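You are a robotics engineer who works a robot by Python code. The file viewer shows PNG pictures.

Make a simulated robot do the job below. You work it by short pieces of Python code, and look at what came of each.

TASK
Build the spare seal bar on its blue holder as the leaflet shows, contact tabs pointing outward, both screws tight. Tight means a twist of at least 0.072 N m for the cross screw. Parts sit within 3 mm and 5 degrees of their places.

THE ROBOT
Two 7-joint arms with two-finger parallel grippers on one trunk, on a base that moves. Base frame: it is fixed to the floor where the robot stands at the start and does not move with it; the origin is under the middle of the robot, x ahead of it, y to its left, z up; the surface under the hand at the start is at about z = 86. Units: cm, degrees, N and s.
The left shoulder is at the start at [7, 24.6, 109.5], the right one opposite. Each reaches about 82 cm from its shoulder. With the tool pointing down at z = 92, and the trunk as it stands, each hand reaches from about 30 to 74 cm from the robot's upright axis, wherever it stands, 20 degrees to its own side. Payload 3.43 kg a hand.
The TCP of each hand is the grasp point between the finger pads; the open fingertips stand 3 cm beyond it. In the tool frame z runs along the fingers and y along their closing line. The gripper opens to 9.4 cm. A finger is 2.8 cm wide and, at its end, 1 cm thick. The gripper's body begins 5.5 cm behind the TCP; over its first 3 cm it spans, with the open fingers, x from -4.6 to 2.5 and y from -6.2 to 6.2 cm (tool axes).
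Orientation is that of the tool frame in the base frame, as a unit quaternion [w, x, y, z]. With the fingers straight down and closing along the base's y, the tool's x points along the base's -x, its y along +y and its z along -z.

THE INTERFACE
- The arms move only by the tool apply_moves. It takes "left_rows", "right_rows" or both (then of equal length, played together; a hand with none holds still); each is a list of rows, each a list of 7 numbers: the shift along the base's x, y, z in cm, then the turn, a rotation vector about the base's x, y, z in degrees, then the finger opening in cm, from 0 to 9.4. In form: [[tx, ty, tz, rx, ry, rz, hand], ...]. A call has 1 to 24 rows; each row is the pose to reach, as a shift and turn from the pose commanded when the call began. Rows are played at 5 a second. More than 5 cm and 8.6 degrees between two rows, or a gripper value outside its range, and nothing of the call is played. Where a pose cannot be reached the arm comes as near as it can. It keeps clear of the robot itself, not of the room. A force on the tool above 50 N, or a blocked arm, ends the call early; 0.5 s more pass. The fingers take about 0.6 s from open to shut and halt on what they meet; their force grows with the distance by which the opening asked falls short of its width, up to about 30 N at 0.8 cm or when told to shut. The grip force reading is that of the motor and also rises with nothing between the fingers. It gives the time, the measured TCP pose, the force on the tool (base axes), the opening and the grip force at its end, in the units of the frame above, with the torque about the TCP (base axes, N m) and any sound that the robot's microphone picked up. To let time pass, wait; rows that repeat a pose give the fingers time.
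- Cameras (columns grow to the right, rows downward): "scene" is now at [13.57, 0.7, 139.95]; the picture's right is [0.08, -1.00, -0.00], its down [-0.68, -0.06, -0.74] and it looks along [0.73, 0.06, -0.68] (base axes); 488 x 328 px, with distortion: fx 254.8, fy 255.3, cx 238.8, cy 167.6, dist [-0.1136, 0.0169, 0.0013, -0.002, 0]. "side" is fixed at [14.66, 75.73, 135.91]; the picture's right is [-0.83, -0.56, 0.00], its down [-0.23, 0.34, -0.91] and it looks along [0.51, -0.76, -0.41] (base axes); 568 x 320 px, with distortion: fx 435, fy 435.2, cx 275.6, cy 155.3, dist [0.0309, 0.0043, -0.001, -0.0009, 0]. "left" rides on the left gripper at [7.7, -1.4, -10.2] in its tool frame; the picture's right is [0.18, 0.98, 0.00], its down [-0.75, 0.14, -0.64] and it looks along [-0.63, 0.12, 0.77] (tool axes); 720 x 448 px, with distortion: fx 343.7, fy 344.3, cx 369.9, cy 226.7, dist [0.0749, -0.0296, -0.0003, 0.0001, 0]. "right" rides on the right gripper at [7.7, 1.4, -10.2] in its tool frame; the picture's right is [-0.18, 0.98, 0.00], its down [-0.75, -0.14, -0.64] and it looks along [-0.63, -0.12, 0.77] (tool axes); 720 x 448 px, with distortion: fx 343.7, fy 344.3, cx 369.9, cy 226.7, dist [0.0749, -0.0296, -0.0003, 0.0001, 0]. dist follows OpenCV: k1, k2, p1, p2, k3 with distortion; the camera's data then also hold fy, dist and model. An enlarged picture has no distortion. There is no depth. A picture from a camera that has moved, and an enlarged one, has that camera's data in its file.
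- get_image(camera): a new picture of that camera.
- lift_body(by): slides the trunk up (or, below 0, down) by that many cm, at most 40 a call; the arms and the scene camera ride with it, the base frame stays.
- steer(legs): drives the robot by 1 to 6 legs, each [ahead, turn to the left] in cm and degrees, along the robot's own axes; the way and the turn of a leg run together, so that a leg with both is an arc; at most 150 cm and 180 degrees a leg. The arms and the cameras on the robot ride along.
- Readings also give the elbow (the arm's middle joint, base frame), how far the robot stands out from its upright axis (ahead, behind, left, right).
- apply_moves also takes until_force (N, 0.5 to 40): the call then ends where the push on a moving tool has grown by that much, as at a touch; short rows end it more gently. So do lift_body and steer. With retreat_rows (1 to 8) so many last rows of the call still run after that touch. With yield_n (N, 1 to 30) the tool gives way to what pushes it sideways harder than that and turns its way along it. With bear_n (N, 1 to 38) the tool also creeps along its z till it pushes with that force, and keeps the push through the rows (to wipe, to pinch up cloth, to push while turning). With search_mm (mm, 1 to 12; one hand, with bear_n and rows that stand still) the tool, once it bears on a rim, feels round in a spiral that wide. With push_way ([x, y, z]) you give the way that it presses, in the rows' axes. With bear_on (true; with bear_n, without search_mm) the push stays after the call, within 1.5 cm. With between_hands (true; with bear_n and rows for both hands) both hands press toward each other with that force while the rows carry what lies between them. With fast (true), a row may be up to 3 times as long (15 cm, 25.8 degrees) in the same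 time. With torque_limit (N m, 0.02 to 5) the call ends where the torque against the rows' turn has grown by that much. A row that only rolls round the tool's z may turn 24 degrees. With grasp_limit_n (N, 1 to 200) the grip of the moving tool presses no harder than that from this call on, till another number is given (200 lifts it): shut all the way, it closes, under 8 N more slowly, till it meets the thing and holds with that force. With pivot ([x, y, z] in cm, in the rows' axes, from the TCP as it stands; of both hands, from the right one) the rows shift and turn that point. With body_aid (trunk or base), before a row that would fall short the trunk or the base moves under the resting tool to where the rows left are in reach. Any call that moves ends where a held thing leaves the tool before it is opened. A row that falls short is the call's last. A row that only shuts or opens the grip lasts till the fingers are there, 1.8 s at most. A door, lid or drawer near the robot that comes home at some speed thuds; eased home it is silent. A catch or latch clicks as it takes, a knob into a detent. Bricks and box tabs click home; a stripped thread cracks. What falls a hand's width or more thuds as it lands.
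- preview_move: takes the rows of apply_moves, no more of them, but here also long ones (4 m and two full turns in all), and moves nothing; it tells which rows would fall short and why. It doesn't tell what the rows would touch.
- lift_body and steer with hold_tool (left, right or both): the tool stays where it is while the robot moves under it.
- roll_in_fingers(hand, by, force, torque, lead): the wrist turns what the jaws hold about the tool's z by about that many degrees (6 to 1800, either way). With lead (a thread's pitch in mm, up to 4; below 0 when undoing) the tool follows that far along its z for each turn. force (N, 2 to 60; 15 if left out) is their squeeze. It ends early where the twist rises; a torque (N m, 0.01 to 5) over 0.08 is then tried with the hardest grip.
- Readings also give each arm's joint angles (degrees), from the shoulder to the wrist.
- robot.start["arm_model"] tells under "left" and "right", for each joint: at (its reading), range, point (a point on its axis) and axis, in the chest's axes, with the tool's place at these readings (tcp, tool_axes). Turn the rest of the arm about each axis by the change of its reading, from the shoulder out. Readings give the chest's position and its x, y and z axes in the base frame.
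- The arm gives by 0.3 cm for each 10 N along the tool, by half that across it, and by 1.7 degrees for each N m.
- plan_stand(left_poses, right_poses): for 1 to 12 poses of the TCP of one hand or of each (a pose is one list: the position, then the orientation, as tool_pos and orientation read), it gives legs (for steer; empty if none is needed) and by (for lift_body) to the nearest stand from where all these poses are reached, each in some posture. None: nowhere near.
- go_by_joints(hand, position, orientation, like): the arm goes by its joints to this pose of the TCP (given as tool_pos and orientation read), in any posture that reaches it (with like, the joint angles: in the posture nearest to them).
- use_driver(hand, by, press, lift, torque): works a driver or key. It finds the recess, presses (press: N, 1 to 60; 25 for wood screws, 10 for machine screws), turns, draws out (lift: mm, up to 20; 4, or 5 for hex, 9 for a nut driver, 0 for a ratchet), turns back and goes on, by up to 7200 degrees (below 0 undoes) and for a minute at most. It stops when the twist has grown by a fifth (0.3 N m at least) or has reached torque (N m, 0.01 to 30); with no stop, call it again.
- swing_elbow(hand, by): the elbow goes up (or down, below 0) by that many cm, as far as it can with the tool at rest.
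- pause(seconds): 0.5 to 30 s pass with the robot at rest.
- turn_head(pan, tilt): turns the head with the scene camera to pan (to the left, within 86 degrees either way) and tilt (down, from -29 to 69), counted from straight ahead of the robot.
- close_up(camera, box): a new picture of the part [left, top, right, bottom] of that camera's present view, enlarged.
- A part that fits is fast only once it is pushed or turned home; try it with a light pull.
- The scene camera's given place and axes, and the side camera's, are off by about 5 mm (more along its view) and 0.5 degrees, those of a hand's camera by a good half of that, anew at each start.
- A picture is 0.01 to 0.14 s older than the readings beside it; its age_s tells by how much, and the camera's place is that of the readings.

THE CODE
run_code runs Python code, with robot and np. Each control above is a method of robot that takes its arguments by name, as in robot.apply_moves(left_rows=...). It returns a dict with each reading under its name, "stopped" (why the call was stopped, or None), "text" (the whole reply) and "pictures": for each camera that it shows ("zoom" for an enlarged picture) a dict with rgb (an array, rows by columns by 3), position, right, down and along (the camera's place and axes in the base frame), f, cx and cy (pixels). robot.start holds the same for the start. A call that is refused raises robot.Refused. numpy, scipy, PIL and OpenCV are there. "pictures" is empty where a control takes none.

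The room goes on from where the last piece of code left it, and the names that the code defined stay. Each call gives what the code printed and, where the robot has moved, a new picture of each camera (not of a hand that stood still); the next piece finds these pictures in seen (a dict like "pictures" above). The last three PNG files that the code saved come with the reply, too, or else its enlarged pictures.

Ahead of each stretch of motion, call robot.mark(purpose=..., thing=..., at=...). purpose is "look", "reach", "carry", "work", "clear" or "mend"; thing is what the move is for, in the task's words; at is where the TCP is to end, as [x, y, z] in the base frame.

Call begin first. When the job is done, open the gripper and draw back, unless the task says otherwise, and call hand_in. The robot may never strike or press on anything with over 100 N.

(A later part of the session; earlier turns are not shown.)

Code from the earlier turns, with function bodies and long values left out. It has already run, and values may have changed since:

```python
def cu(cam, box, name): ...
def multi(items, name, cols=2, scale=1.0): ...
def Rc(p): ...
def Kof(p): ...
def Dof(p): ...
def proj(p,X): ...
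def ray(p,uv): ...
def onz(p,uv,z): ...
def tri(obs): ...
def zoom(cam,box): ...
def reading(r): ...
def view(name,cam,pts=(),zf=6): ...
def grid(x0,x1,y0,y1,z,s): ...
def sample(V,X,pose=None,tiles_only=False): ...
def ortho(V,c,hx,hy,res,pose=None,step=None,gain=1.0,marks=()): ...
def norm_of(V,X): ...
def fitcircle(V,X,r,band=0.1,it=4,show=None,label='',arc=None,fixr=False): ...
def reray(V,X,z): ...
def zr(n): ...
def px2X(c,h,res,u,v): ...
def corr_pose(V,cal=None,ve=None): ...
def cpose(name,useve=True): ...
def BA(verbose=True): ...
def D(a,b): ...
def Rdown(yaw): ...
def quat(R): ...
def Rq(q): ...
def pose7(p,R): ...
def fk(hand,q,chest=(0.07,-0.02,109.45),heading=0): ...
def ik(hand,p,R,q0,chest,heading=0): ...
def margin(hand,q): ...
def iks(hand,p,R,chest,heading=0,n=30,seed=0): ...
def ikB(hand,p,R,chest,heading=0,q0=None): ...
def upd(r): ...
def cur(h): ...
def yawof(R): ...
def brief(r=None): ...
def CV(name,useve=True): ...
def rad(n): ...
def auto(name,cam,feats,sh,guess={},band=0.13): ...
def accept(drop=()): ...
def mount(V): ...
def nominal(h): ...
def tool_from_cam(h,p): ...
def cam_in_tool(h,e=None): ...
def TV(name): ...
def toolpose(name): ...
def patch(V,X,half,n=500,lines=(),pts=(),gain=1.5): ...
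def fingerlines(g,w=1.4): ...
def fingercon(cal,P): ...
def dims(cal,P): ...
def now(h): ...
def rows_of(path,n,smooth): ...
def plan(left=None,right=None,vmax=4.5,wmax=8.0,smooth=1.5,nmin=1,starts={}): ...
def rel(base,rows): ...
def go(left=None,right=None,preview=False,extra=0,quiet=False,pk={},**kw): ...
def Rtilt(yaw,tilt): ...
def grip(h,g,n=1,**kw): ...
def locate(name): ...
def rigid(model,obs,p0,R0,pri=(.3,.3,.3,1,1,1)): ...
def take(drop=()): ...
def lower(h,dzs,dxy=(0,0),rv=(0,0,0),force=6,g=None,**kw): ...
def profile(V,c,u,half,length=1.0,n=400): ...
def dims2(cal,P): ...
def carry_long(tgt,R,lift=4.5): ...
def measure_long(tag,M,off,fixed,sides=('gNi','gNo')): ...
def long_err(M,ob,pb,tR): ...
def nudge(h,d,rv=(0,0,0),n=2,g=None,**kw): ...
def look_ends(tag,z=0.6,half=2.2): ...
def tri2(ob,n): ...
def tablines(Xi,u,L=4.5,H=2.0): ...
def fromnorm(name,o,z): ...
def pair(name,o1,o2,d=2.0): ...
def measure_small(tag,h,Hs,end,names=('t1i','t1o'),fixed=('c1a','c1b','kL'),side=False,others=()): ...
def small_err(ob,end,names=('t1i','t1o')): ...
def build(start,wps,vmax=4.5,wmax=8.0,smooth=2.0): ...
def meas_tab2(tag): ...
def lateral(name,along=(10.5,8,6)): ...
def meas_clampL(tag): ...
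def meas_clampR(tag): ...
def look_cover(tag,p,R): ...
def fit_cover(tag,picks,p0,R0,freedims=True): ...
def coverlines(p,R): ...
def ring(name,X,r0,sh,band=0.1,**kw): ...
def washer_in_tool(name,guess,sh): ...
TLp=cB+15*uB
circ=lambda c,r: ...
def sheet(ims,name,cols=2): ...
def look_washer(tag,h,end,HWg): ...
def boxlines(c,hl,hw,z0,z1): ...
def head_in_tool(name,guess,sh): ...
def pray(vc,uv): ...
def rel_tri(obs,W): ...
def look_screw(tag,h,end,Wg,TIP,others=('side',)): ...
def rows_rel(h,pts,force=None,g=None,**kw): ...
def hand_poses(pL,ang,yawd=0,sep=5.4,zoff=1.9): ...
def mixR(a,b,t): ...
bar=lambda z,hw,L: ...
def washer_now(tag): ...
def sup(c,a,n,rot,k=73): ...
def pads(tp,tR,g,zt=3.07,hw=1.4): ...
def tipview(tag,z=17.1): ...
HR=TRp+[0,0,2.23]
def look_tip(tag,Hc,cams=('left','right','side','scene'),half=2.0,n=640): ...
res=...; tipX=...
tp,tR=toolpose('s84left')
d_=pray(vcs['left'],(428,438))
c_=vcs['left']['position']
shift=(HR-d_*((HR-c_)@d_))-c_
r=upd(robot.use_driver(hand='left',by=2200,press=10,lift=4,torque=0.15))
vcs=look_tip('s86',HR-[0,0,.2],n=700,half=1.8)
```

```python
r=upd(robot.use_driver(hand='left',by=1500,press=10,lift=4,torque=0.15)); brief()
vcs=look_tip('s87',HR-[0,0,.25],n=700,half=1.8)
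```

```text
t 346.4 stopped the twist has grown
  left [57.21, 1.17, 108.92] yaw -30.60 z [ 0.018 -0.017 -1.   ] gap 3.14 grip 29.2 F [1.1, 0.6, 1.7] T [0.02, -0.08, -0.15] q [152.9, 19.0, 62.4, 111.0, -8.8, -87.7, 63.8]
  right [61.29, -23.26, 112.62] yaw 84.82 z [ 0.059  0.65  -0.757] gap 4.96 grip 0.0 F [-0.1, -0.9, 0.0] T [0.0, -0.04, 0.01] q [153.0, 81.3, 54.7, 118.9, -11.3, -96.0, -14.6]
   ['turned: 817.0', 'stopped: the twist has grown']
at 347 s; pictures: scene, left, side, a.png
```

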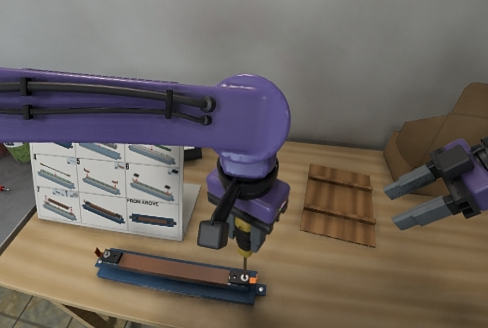

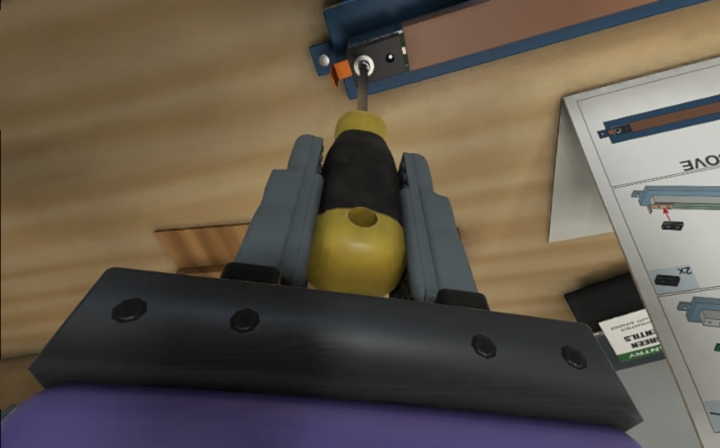

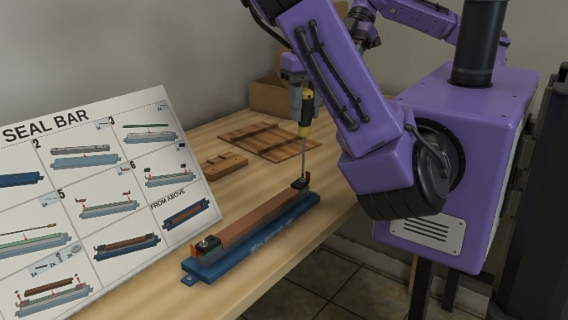

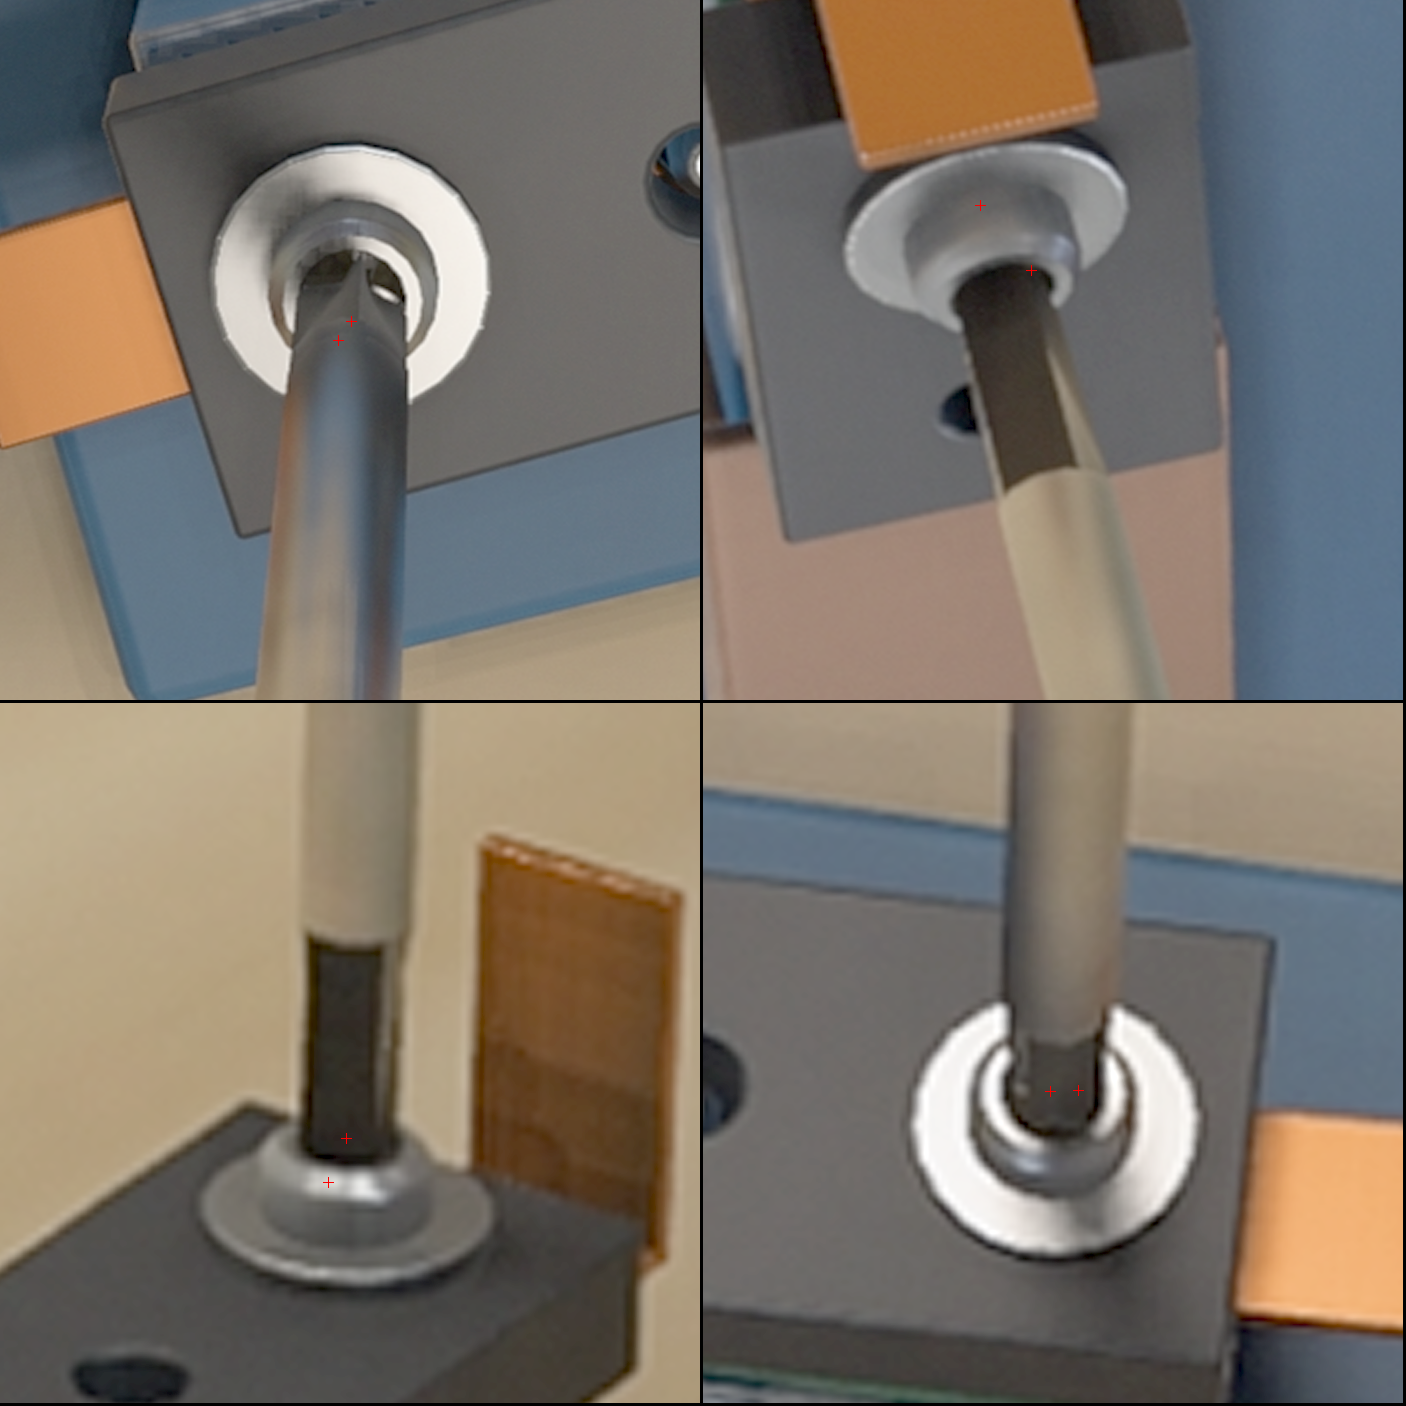

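```python
for k in range(2):
    r=upd(robot.pause(seconds=0.5)); print(r['left_contact_force'],r['left_torque'],r['left_finger_gap'],r['left_finger_force'],yawof(Rq(r['left_orientation'])))
print(r['text'][-300:])
ims=tipview('s87'); ims0=tipview('s85')
sheet([ims0[0],ims0[1],ims[0],ims[1]],'a.png',2)
```

```text
[-0.2, -0.4, -0.3] [-0.06, 0.04, -0.13] 3.14 29.0 -28.96492059778831
[-0.6, -0.5, 0.0] [-0.02, 0.02, -0.08] 3.14 29.6 -28.854010967016382
ow: [33.89, -52.87, 115.07]
trunk travel left (down, up): [-67.7, 16.3]
robot x, y, heading: [22.28, 0.09, -0.1]
stands out: [43.5, 27.2, 38.5, 59.9]
chest position: [22.3, -0.08, 109.67]
chest axes: [[1.0, 0.0012, -0.0001], [-0.0012, 1.0, 0.0002], [0.0001, -0.0002, 1.0]]
head pan, tilt: [4.7, 42.6]
at 348 s; pictures: scene, side, a.png
```

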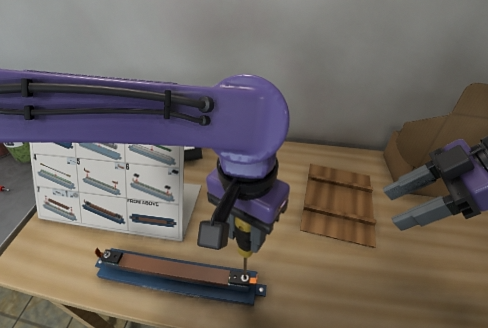

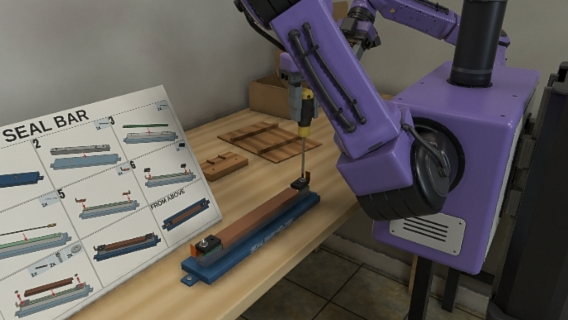

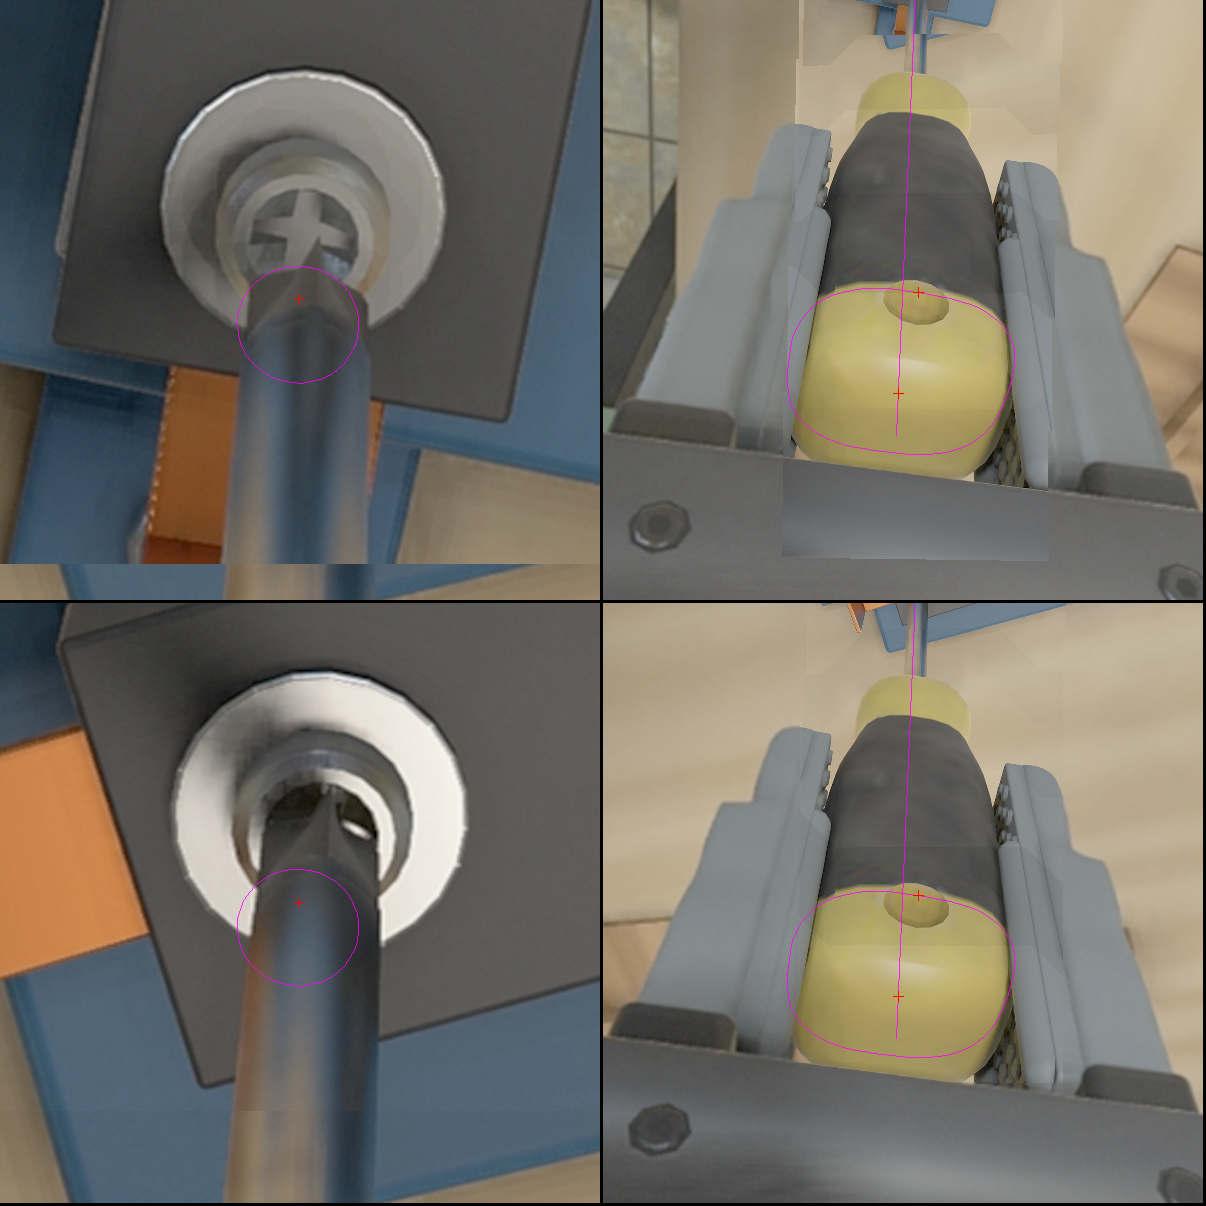

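```python
tp,tR=now('left'); piv=tR.apply([0.38,0.05,17.2]); print(piv)
rows=[[0,0,0,0,0,0,0]]*3+[[0,0,0,0,0,-2.0*k,0] for k in range(1,13)]
r=upd(robot.apply_moves(left_rows=[[float(x) for x in q] for q in rows],bear_n=9,torque_limit=0.27,pivot=[float(x) for x in piv])); brief()
vcs=look_tip('s88',HR-[0,0,.25],n=700,half=1.8)
```

```text
[ -0.032  -0.034 -17.204]
t 351.1 stopped stopped in row 13 (left hand): the torque grew by the amount asked; the commanded pose is now the measured one
  left [57.28, 1.15, 108.93] yaw -45.28 z [ 0.01  -0.013 -1.   ] gap 3.14 grip 29.3 F [-0.5, -0.1, 1.3] T [0.05, -0.01, 0.07] q [148.6, 20.5, 66.3, 110.7, -11.3, -91.0, 53.6]
  right [61.33, -23.28, 112.61] yaw 84.82 z [ 0.059  0.65  -0.757] gap 4.96 grip 0.1 F [-0.5, -0.4, 0.3] T [-0.02, 0.0, 0.01] q [153.0, 81.3, 54.7, 118.9, -11.4, -96.0, -14.6]
   ["left joints allow a turn about the tool's z of: [290.0, -140.0]", 'stopped in row 13 (left hand): the torque grew by the amount asked; the commanded pose is now the measured one']
at 351 s; pictures: scene, left, side, a.png
```

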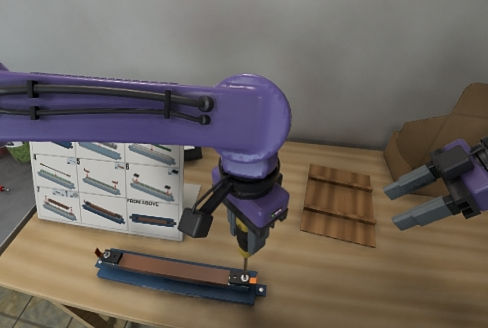

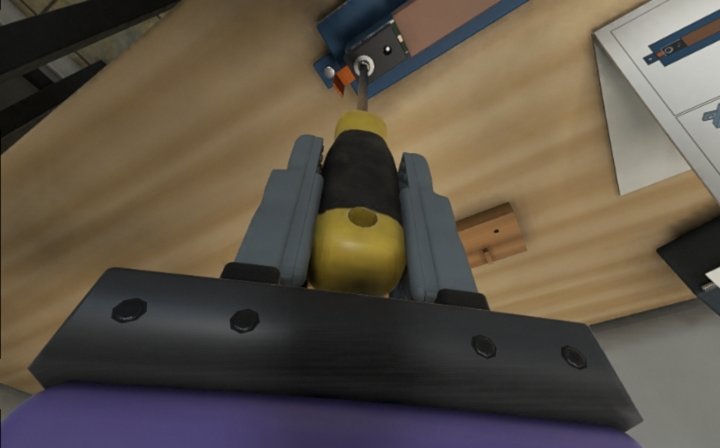

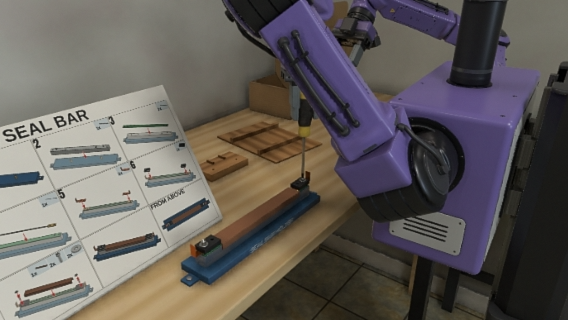

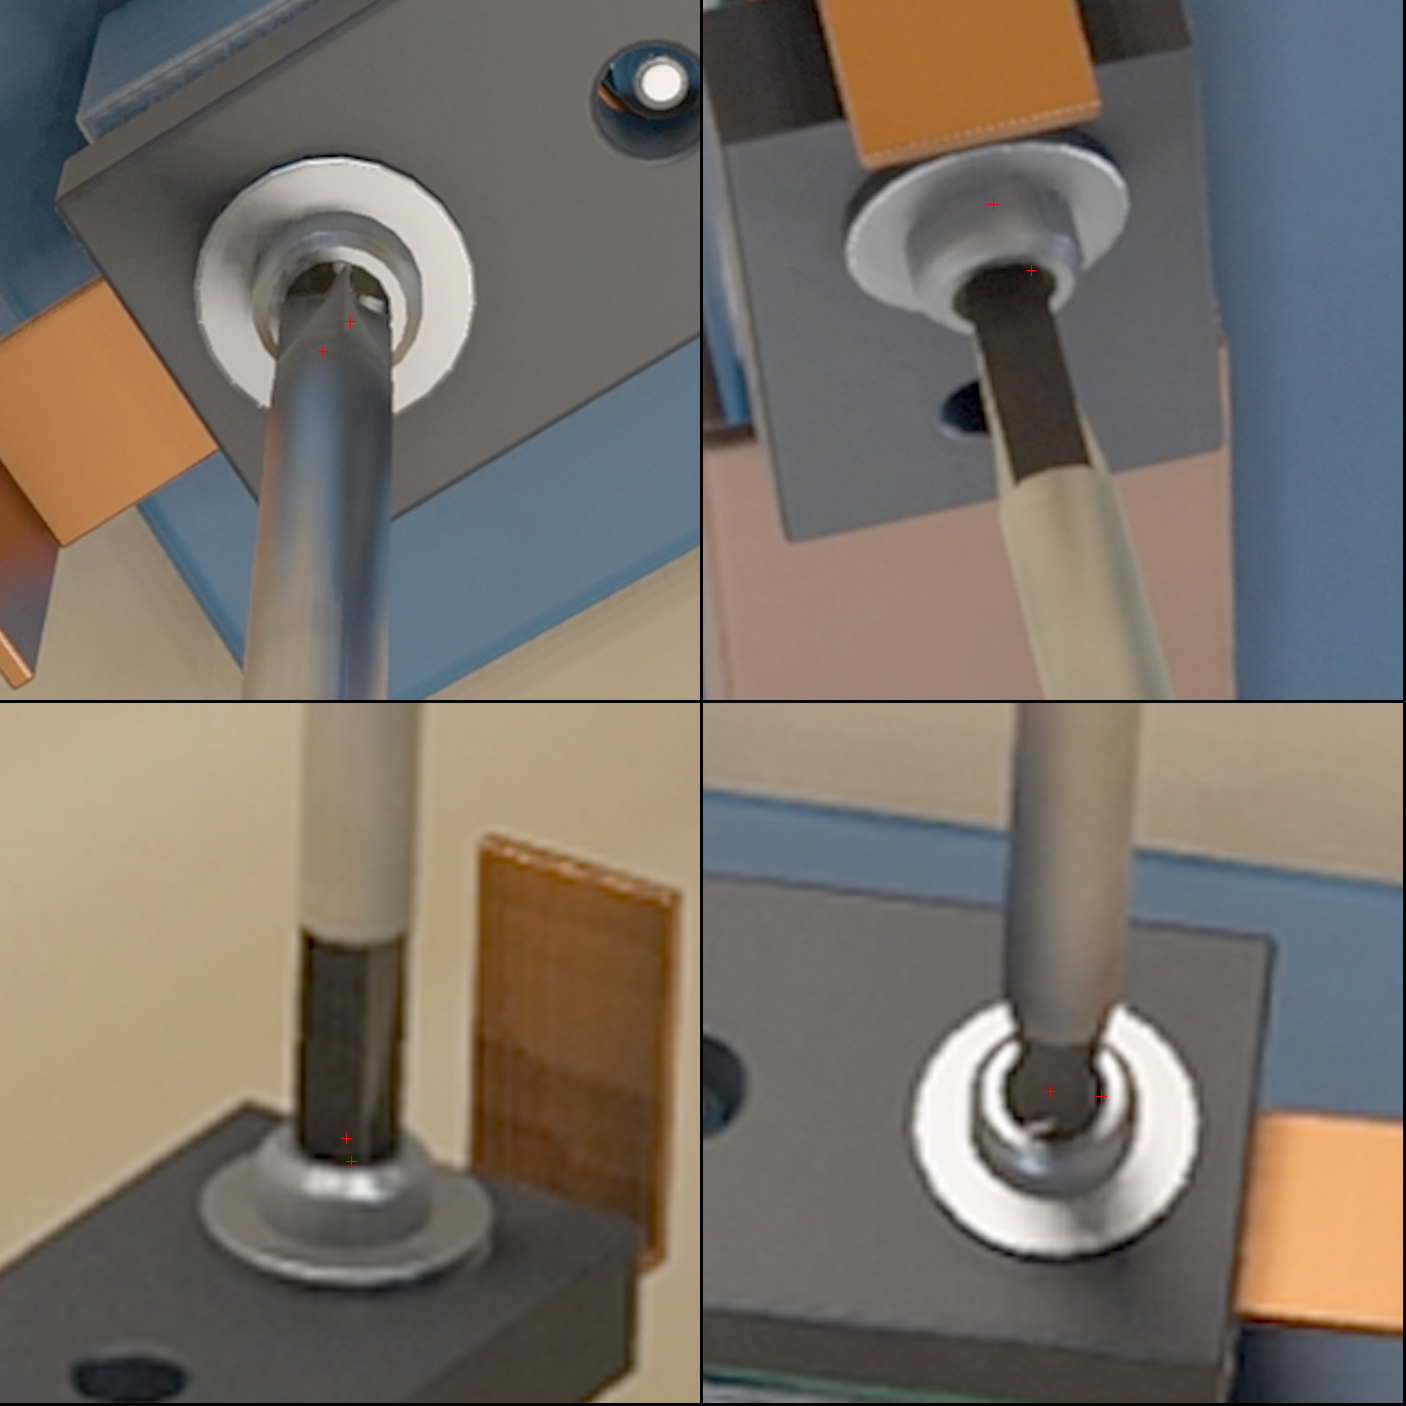

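```python
tp,tR=now('left'); piv=tR.apply([0.38,0.05,17.2])
rows=[[0,0,0,0,0,0,0]]*2+[[0,0,0,0,0,-1.25*k,0] for k in range(1,5)]+[[0,0,0,0,0,-5,0]]*2
r=upd(robot.apply_moves(left_rows=[[float(x) for x in q] for q in rows],bear_n=9,torque_limit=0.22,pivot=[float(x) for x in piv])); brief()
```

```text
t 352.7 stopped stopped in row 6 (left hand): the torque grew by the amount asked; the commanded pose is now the measured one
  left [57.26, 1.14, 108.93] yaw -46.67 z [ 0.014 -0.013 -1.   ] gap 3.14 grip 29.1 F [-0.7, 0.0, -0.4] T [0.0, 0.16, 0.02] q [148.5, 20.4, 66.5, 110.6, -11.4, -91.1, 52.3]
  right [61.31, -23.27, 112.63] yaw 84.82 z [ 0.059  0.65  -0.757] gap 4.96 grip 0.2 F [0.2, 1.1, -0.1] T [-0.02, 0.02, -0.01] q [153.0, 81.3, 54.7, 118.9, -11.4, -96.0, -14.6]
   ["left joints allow a turn about the tool's z of: [290.0, -140.0]", 'stopped in row 6 (left hand): the torque grew by the amount asked; the commanded pose is now the measured one']
at 353 s; pictures: scene, side
```

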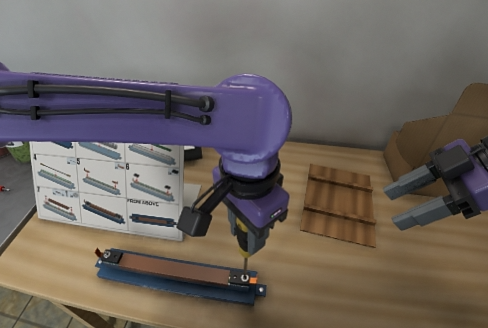

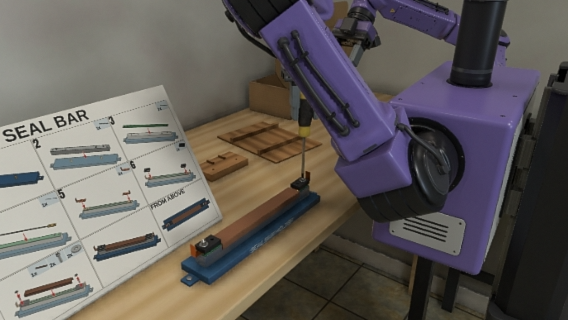

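```python
TIPD=np.array([0.38,0.05,17.2])
p0,R0=now('left'); RV2=Rdown(-47)
HL=TLp+[0,0,2.27]
tgt=HL+[0,0,1.2]-RV2.apply(TIPD)
robot.mark(purpose='carry',thing='screwdriver',at=[float(x) for x in tgt])
wl=[(p0+[0,0,0.8],R0,0,0.5),(p0+[0,0.3,3.0],R0,0,1.5),(tgt+[-0.3,-4,1.8],RV2,0,4.0),(tgt+[0,-0.2,0.8],RV2,0,2.0),(tgt,RV2,0,0.6)]
r=go(left=wl)
vcs=look_tip('s89',HL,n=900,half=2.0)
view('s89right','right',[HR]); view('s89scene','scene',[HR]); view('s89side','side',[HR])
sheet([patch(CV('s89'+c),HR-[0,0,.6],2.5,640,gain=1.8)[0] for c in ('right','scene','side')],'b.png',3)
```

```text
t 356.3 stopped None
  left [59.64, 30.78, 110.66] yaw -47.18 z [ 0.002  0.004 -1.   ] gap 3.14 grip 29.3 F [0.2, 0.4, -0.4] T [-0.01, -0.02, 0.01] q [156.7, 72.1, 53.6, 119.3, -10.9, -133.9, 47.4]
  right [61.33, -23.24, 112.62] yaw 84.82 z [ 0.059  0.65  -0.757] gap 4.96 grip 0.2 F [-0.4, 0.5, 0.5] T [-0.03, 0.0, -0.02] q [153.0, 81.2, 54.8, 118.8, -11.3, -96.1, -14.6]
   ["left joints allow a turn about the tool's z of: [250.0, -130.0]"]
   left 15 rows; at [ 59.549  30.956 110.53 ] yaw -47.08 miss [ 0.256  0.065 -0.032] [ 0.033 -0.206 -0.082]
at 356 s; pictures: scene, left, side, a.png, b.png
```

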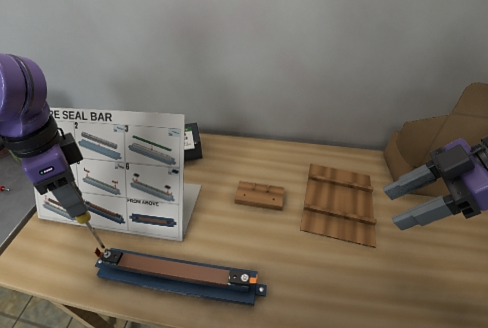

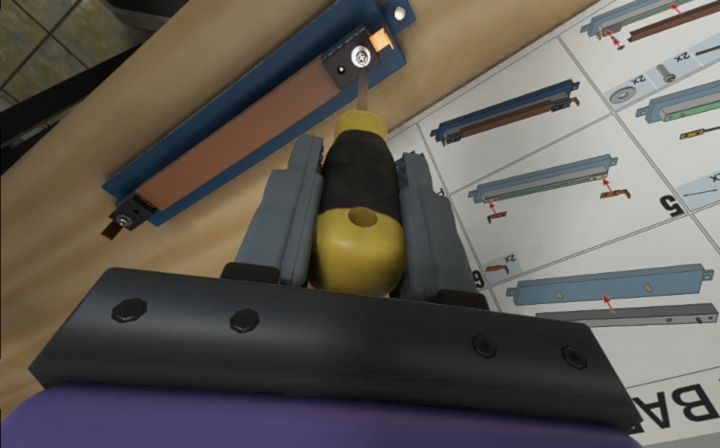

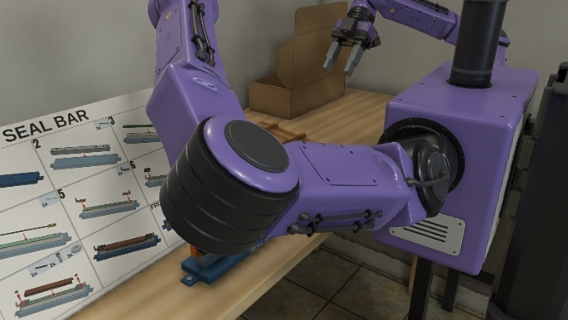

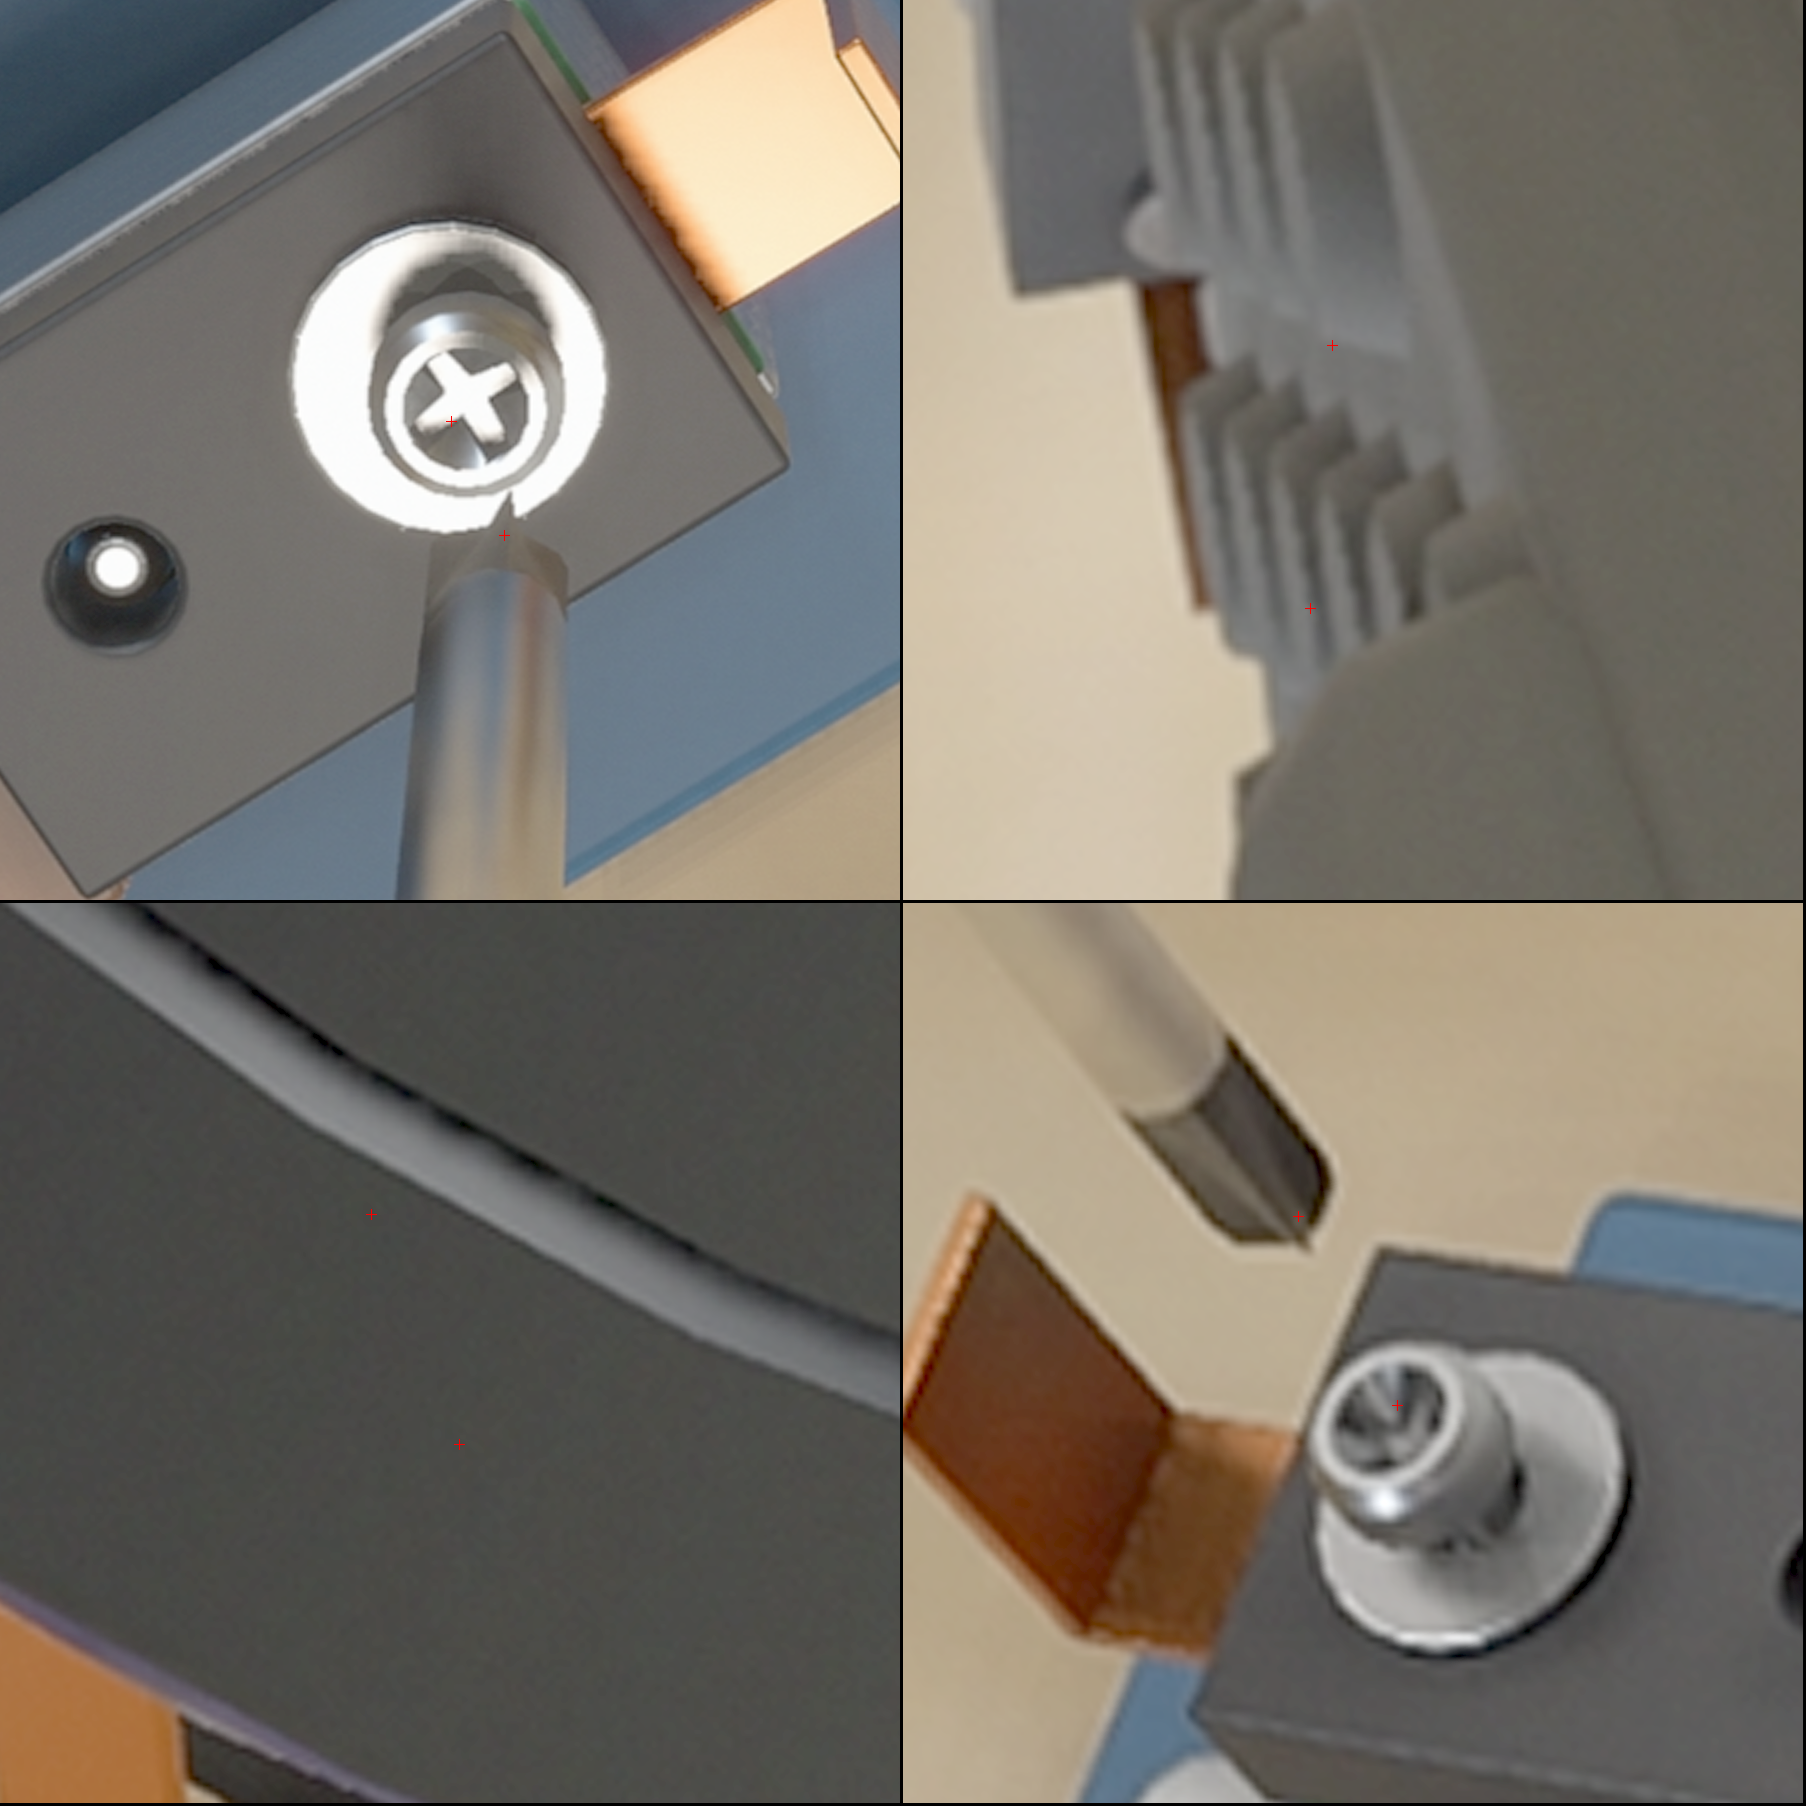

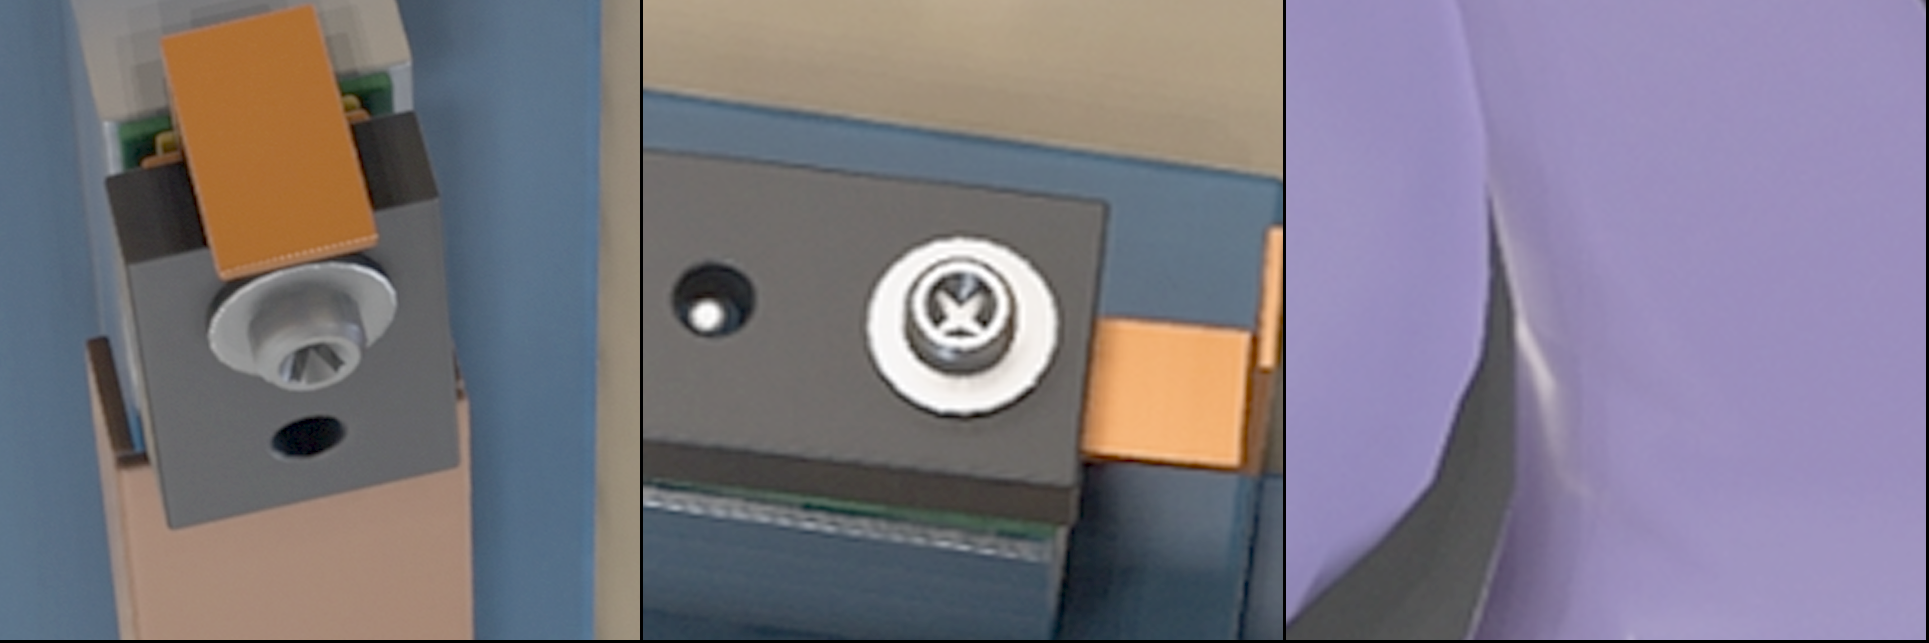

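```python
tipX,res=rel_tri([(vcs['scene'],(485,510),(406,340),1),(vcs['left'],(466,410),(499,530),1)],HL)
print(tipX-HL,res)
tp,tR=toolpose('s89left')
d_=pray(vcs['left'],(466,410)); c_=vcs['left']['position']; shift=(HL-d_*((HL-c_)@d_))-c_
print('tip in tool',tR.inv().apply(tipX-(tp+shift)))
e=tipX-HL; dz=e[2]-0.62
assert abs(e[0])<0.6 and abs(e[1])<0.6 and 0.2<dz<1.2
r=rows_rel('left',[(-0.7*e[0],-0.7*e[1],-0.5*dz),(-e[0],-e[1],-dz)])
vcs=look_tip('s90',HL,cams=('left','scene'),n=900,half=1.5)
```

```text
[ 0.286 -0.019  1.1  ] [0.018298131582424534, 0.01829813158244236]
tip in tool [ 0.395  0.017 17.282]
t 357.1 stopped None
  left [59.17, 30.84, 109.92] yaw -47.18 z [ 0.001  0.002 -1.   ] gap 3.14 grip 29.2 F [-0.5, -0.3, -0.9] T [0.02, 0.0, -0.02] q [156.7, 73.2, 53.3, 120.8, -11.8, -133.5, 47.6]
  right [61.33, -23.24, 112.62] yaw 84.82 z [ 0.059  0.65  -0.757] gap 4.96 grip 0.0 F [-0.8, 0.1, -0.3] T [0.02, -0.01, -0.03] q [153.0, 81.2, 54.8, 118.8, -11.3, -96.1, -14.6]
   ["left joints allow a turn about the tool's z of: [250.0, -130.0]"]
   cam-based [ 59.129  30.897 109.827] yaw -47.07 [ 0.002  0.003 -1.   ]
at 357 s; pictures: scene, left, side, a.png
```

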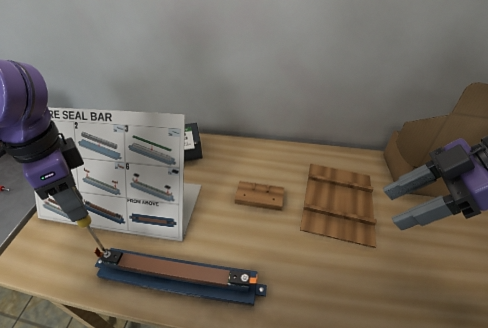

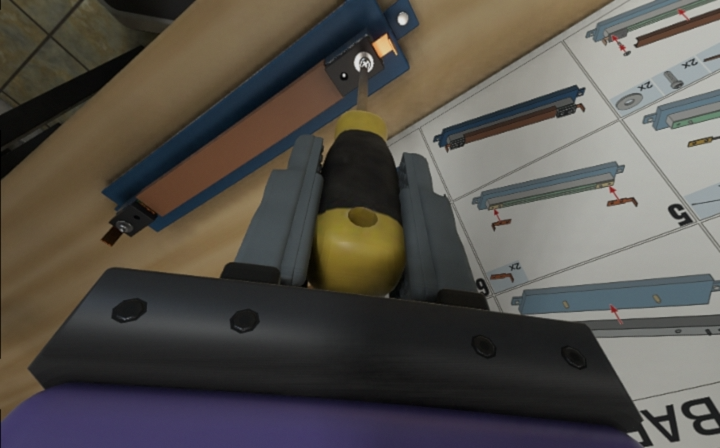

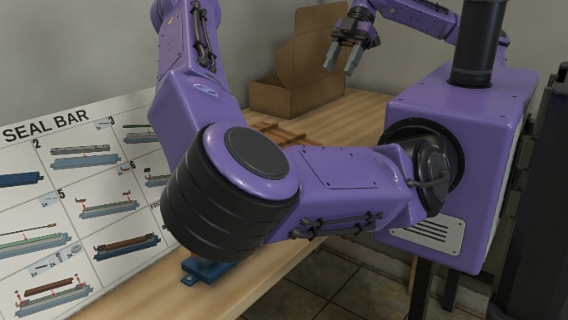

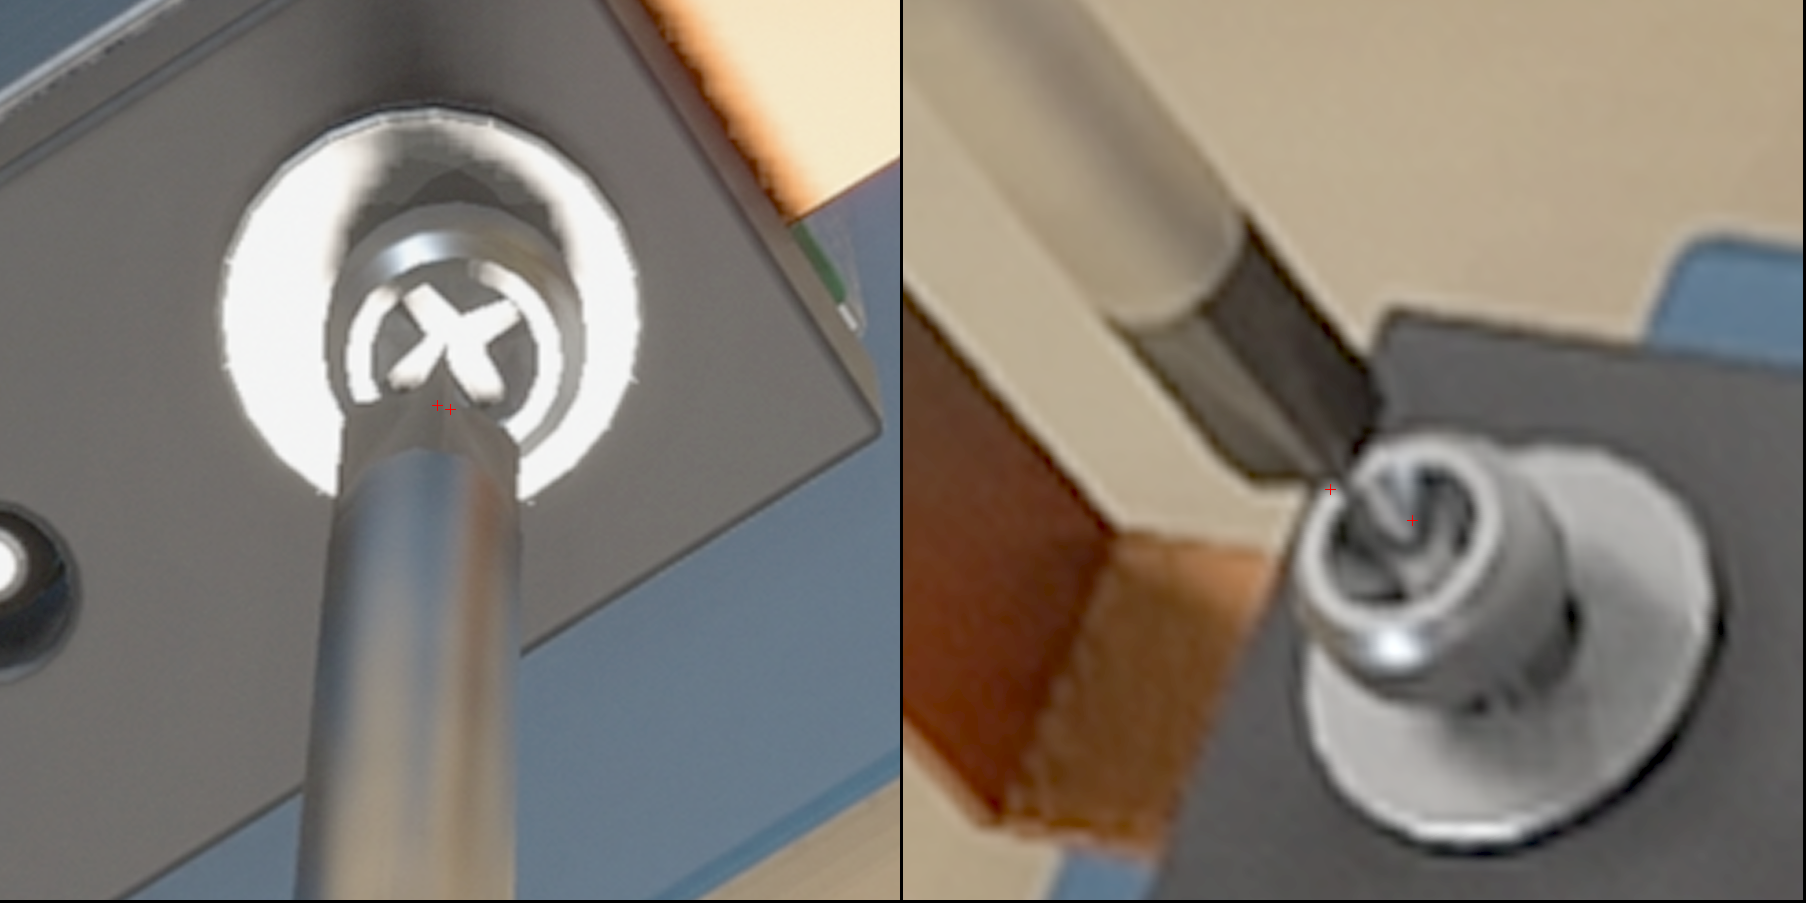

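```python
tipX,res=rel_tri([(vcs['scene'],(497,530),(442,490),1),(vcs['left'],(455,360),(431,405),1)],HL)
e=tipX-HL; print(e,res)
if np.hypot(e[0],e[1])<0.15 and e[2]>0.28:
    robot.mark(purpose='work',thing='screw',at=[59.1,31.0,108.9])
    r=upd(robot.use_driver(hand='left',by=2200,press=10,lift=4,torque=0.15)); brief(); print(r['left_elbow'])
    vcs=look_tip('s91',HL-[0,0,.15],cams=('left','scene','side'),n=700,half=1.8)
```

```text
[-0.067 -0.062  0.495] [0.04056792957981996, 0.04056792957981304]
t 418.8 stopped None
  left [59.05, 31.26, 109.76] yaw 111.44 z [-0.004  0.022 -1.   ] gap 3.14 grip 29.2 F [0.1, 0.2, -0.4] T [0.02, 0.01, 0.04] q [127.6, 76.8, 84.2, 121.4, -6.3, -147.6, -140.2]
  right [61.31, -23.25, 112.64] yaw 84.82 z [ 0.059  0.65  -0.757] gap 4.96 grip 0.0 F [-0.5, -0.2, -0.1] T [0.0, -0.01, -0.01] q [153.0, 81.3, 54.7, 118.9, -11.4, -96.0, -14.6]
   ['turned: 924.0']
[36.77, 51.84, 115.4]
at 419 s; pictures: scene, left, side, a.png
```

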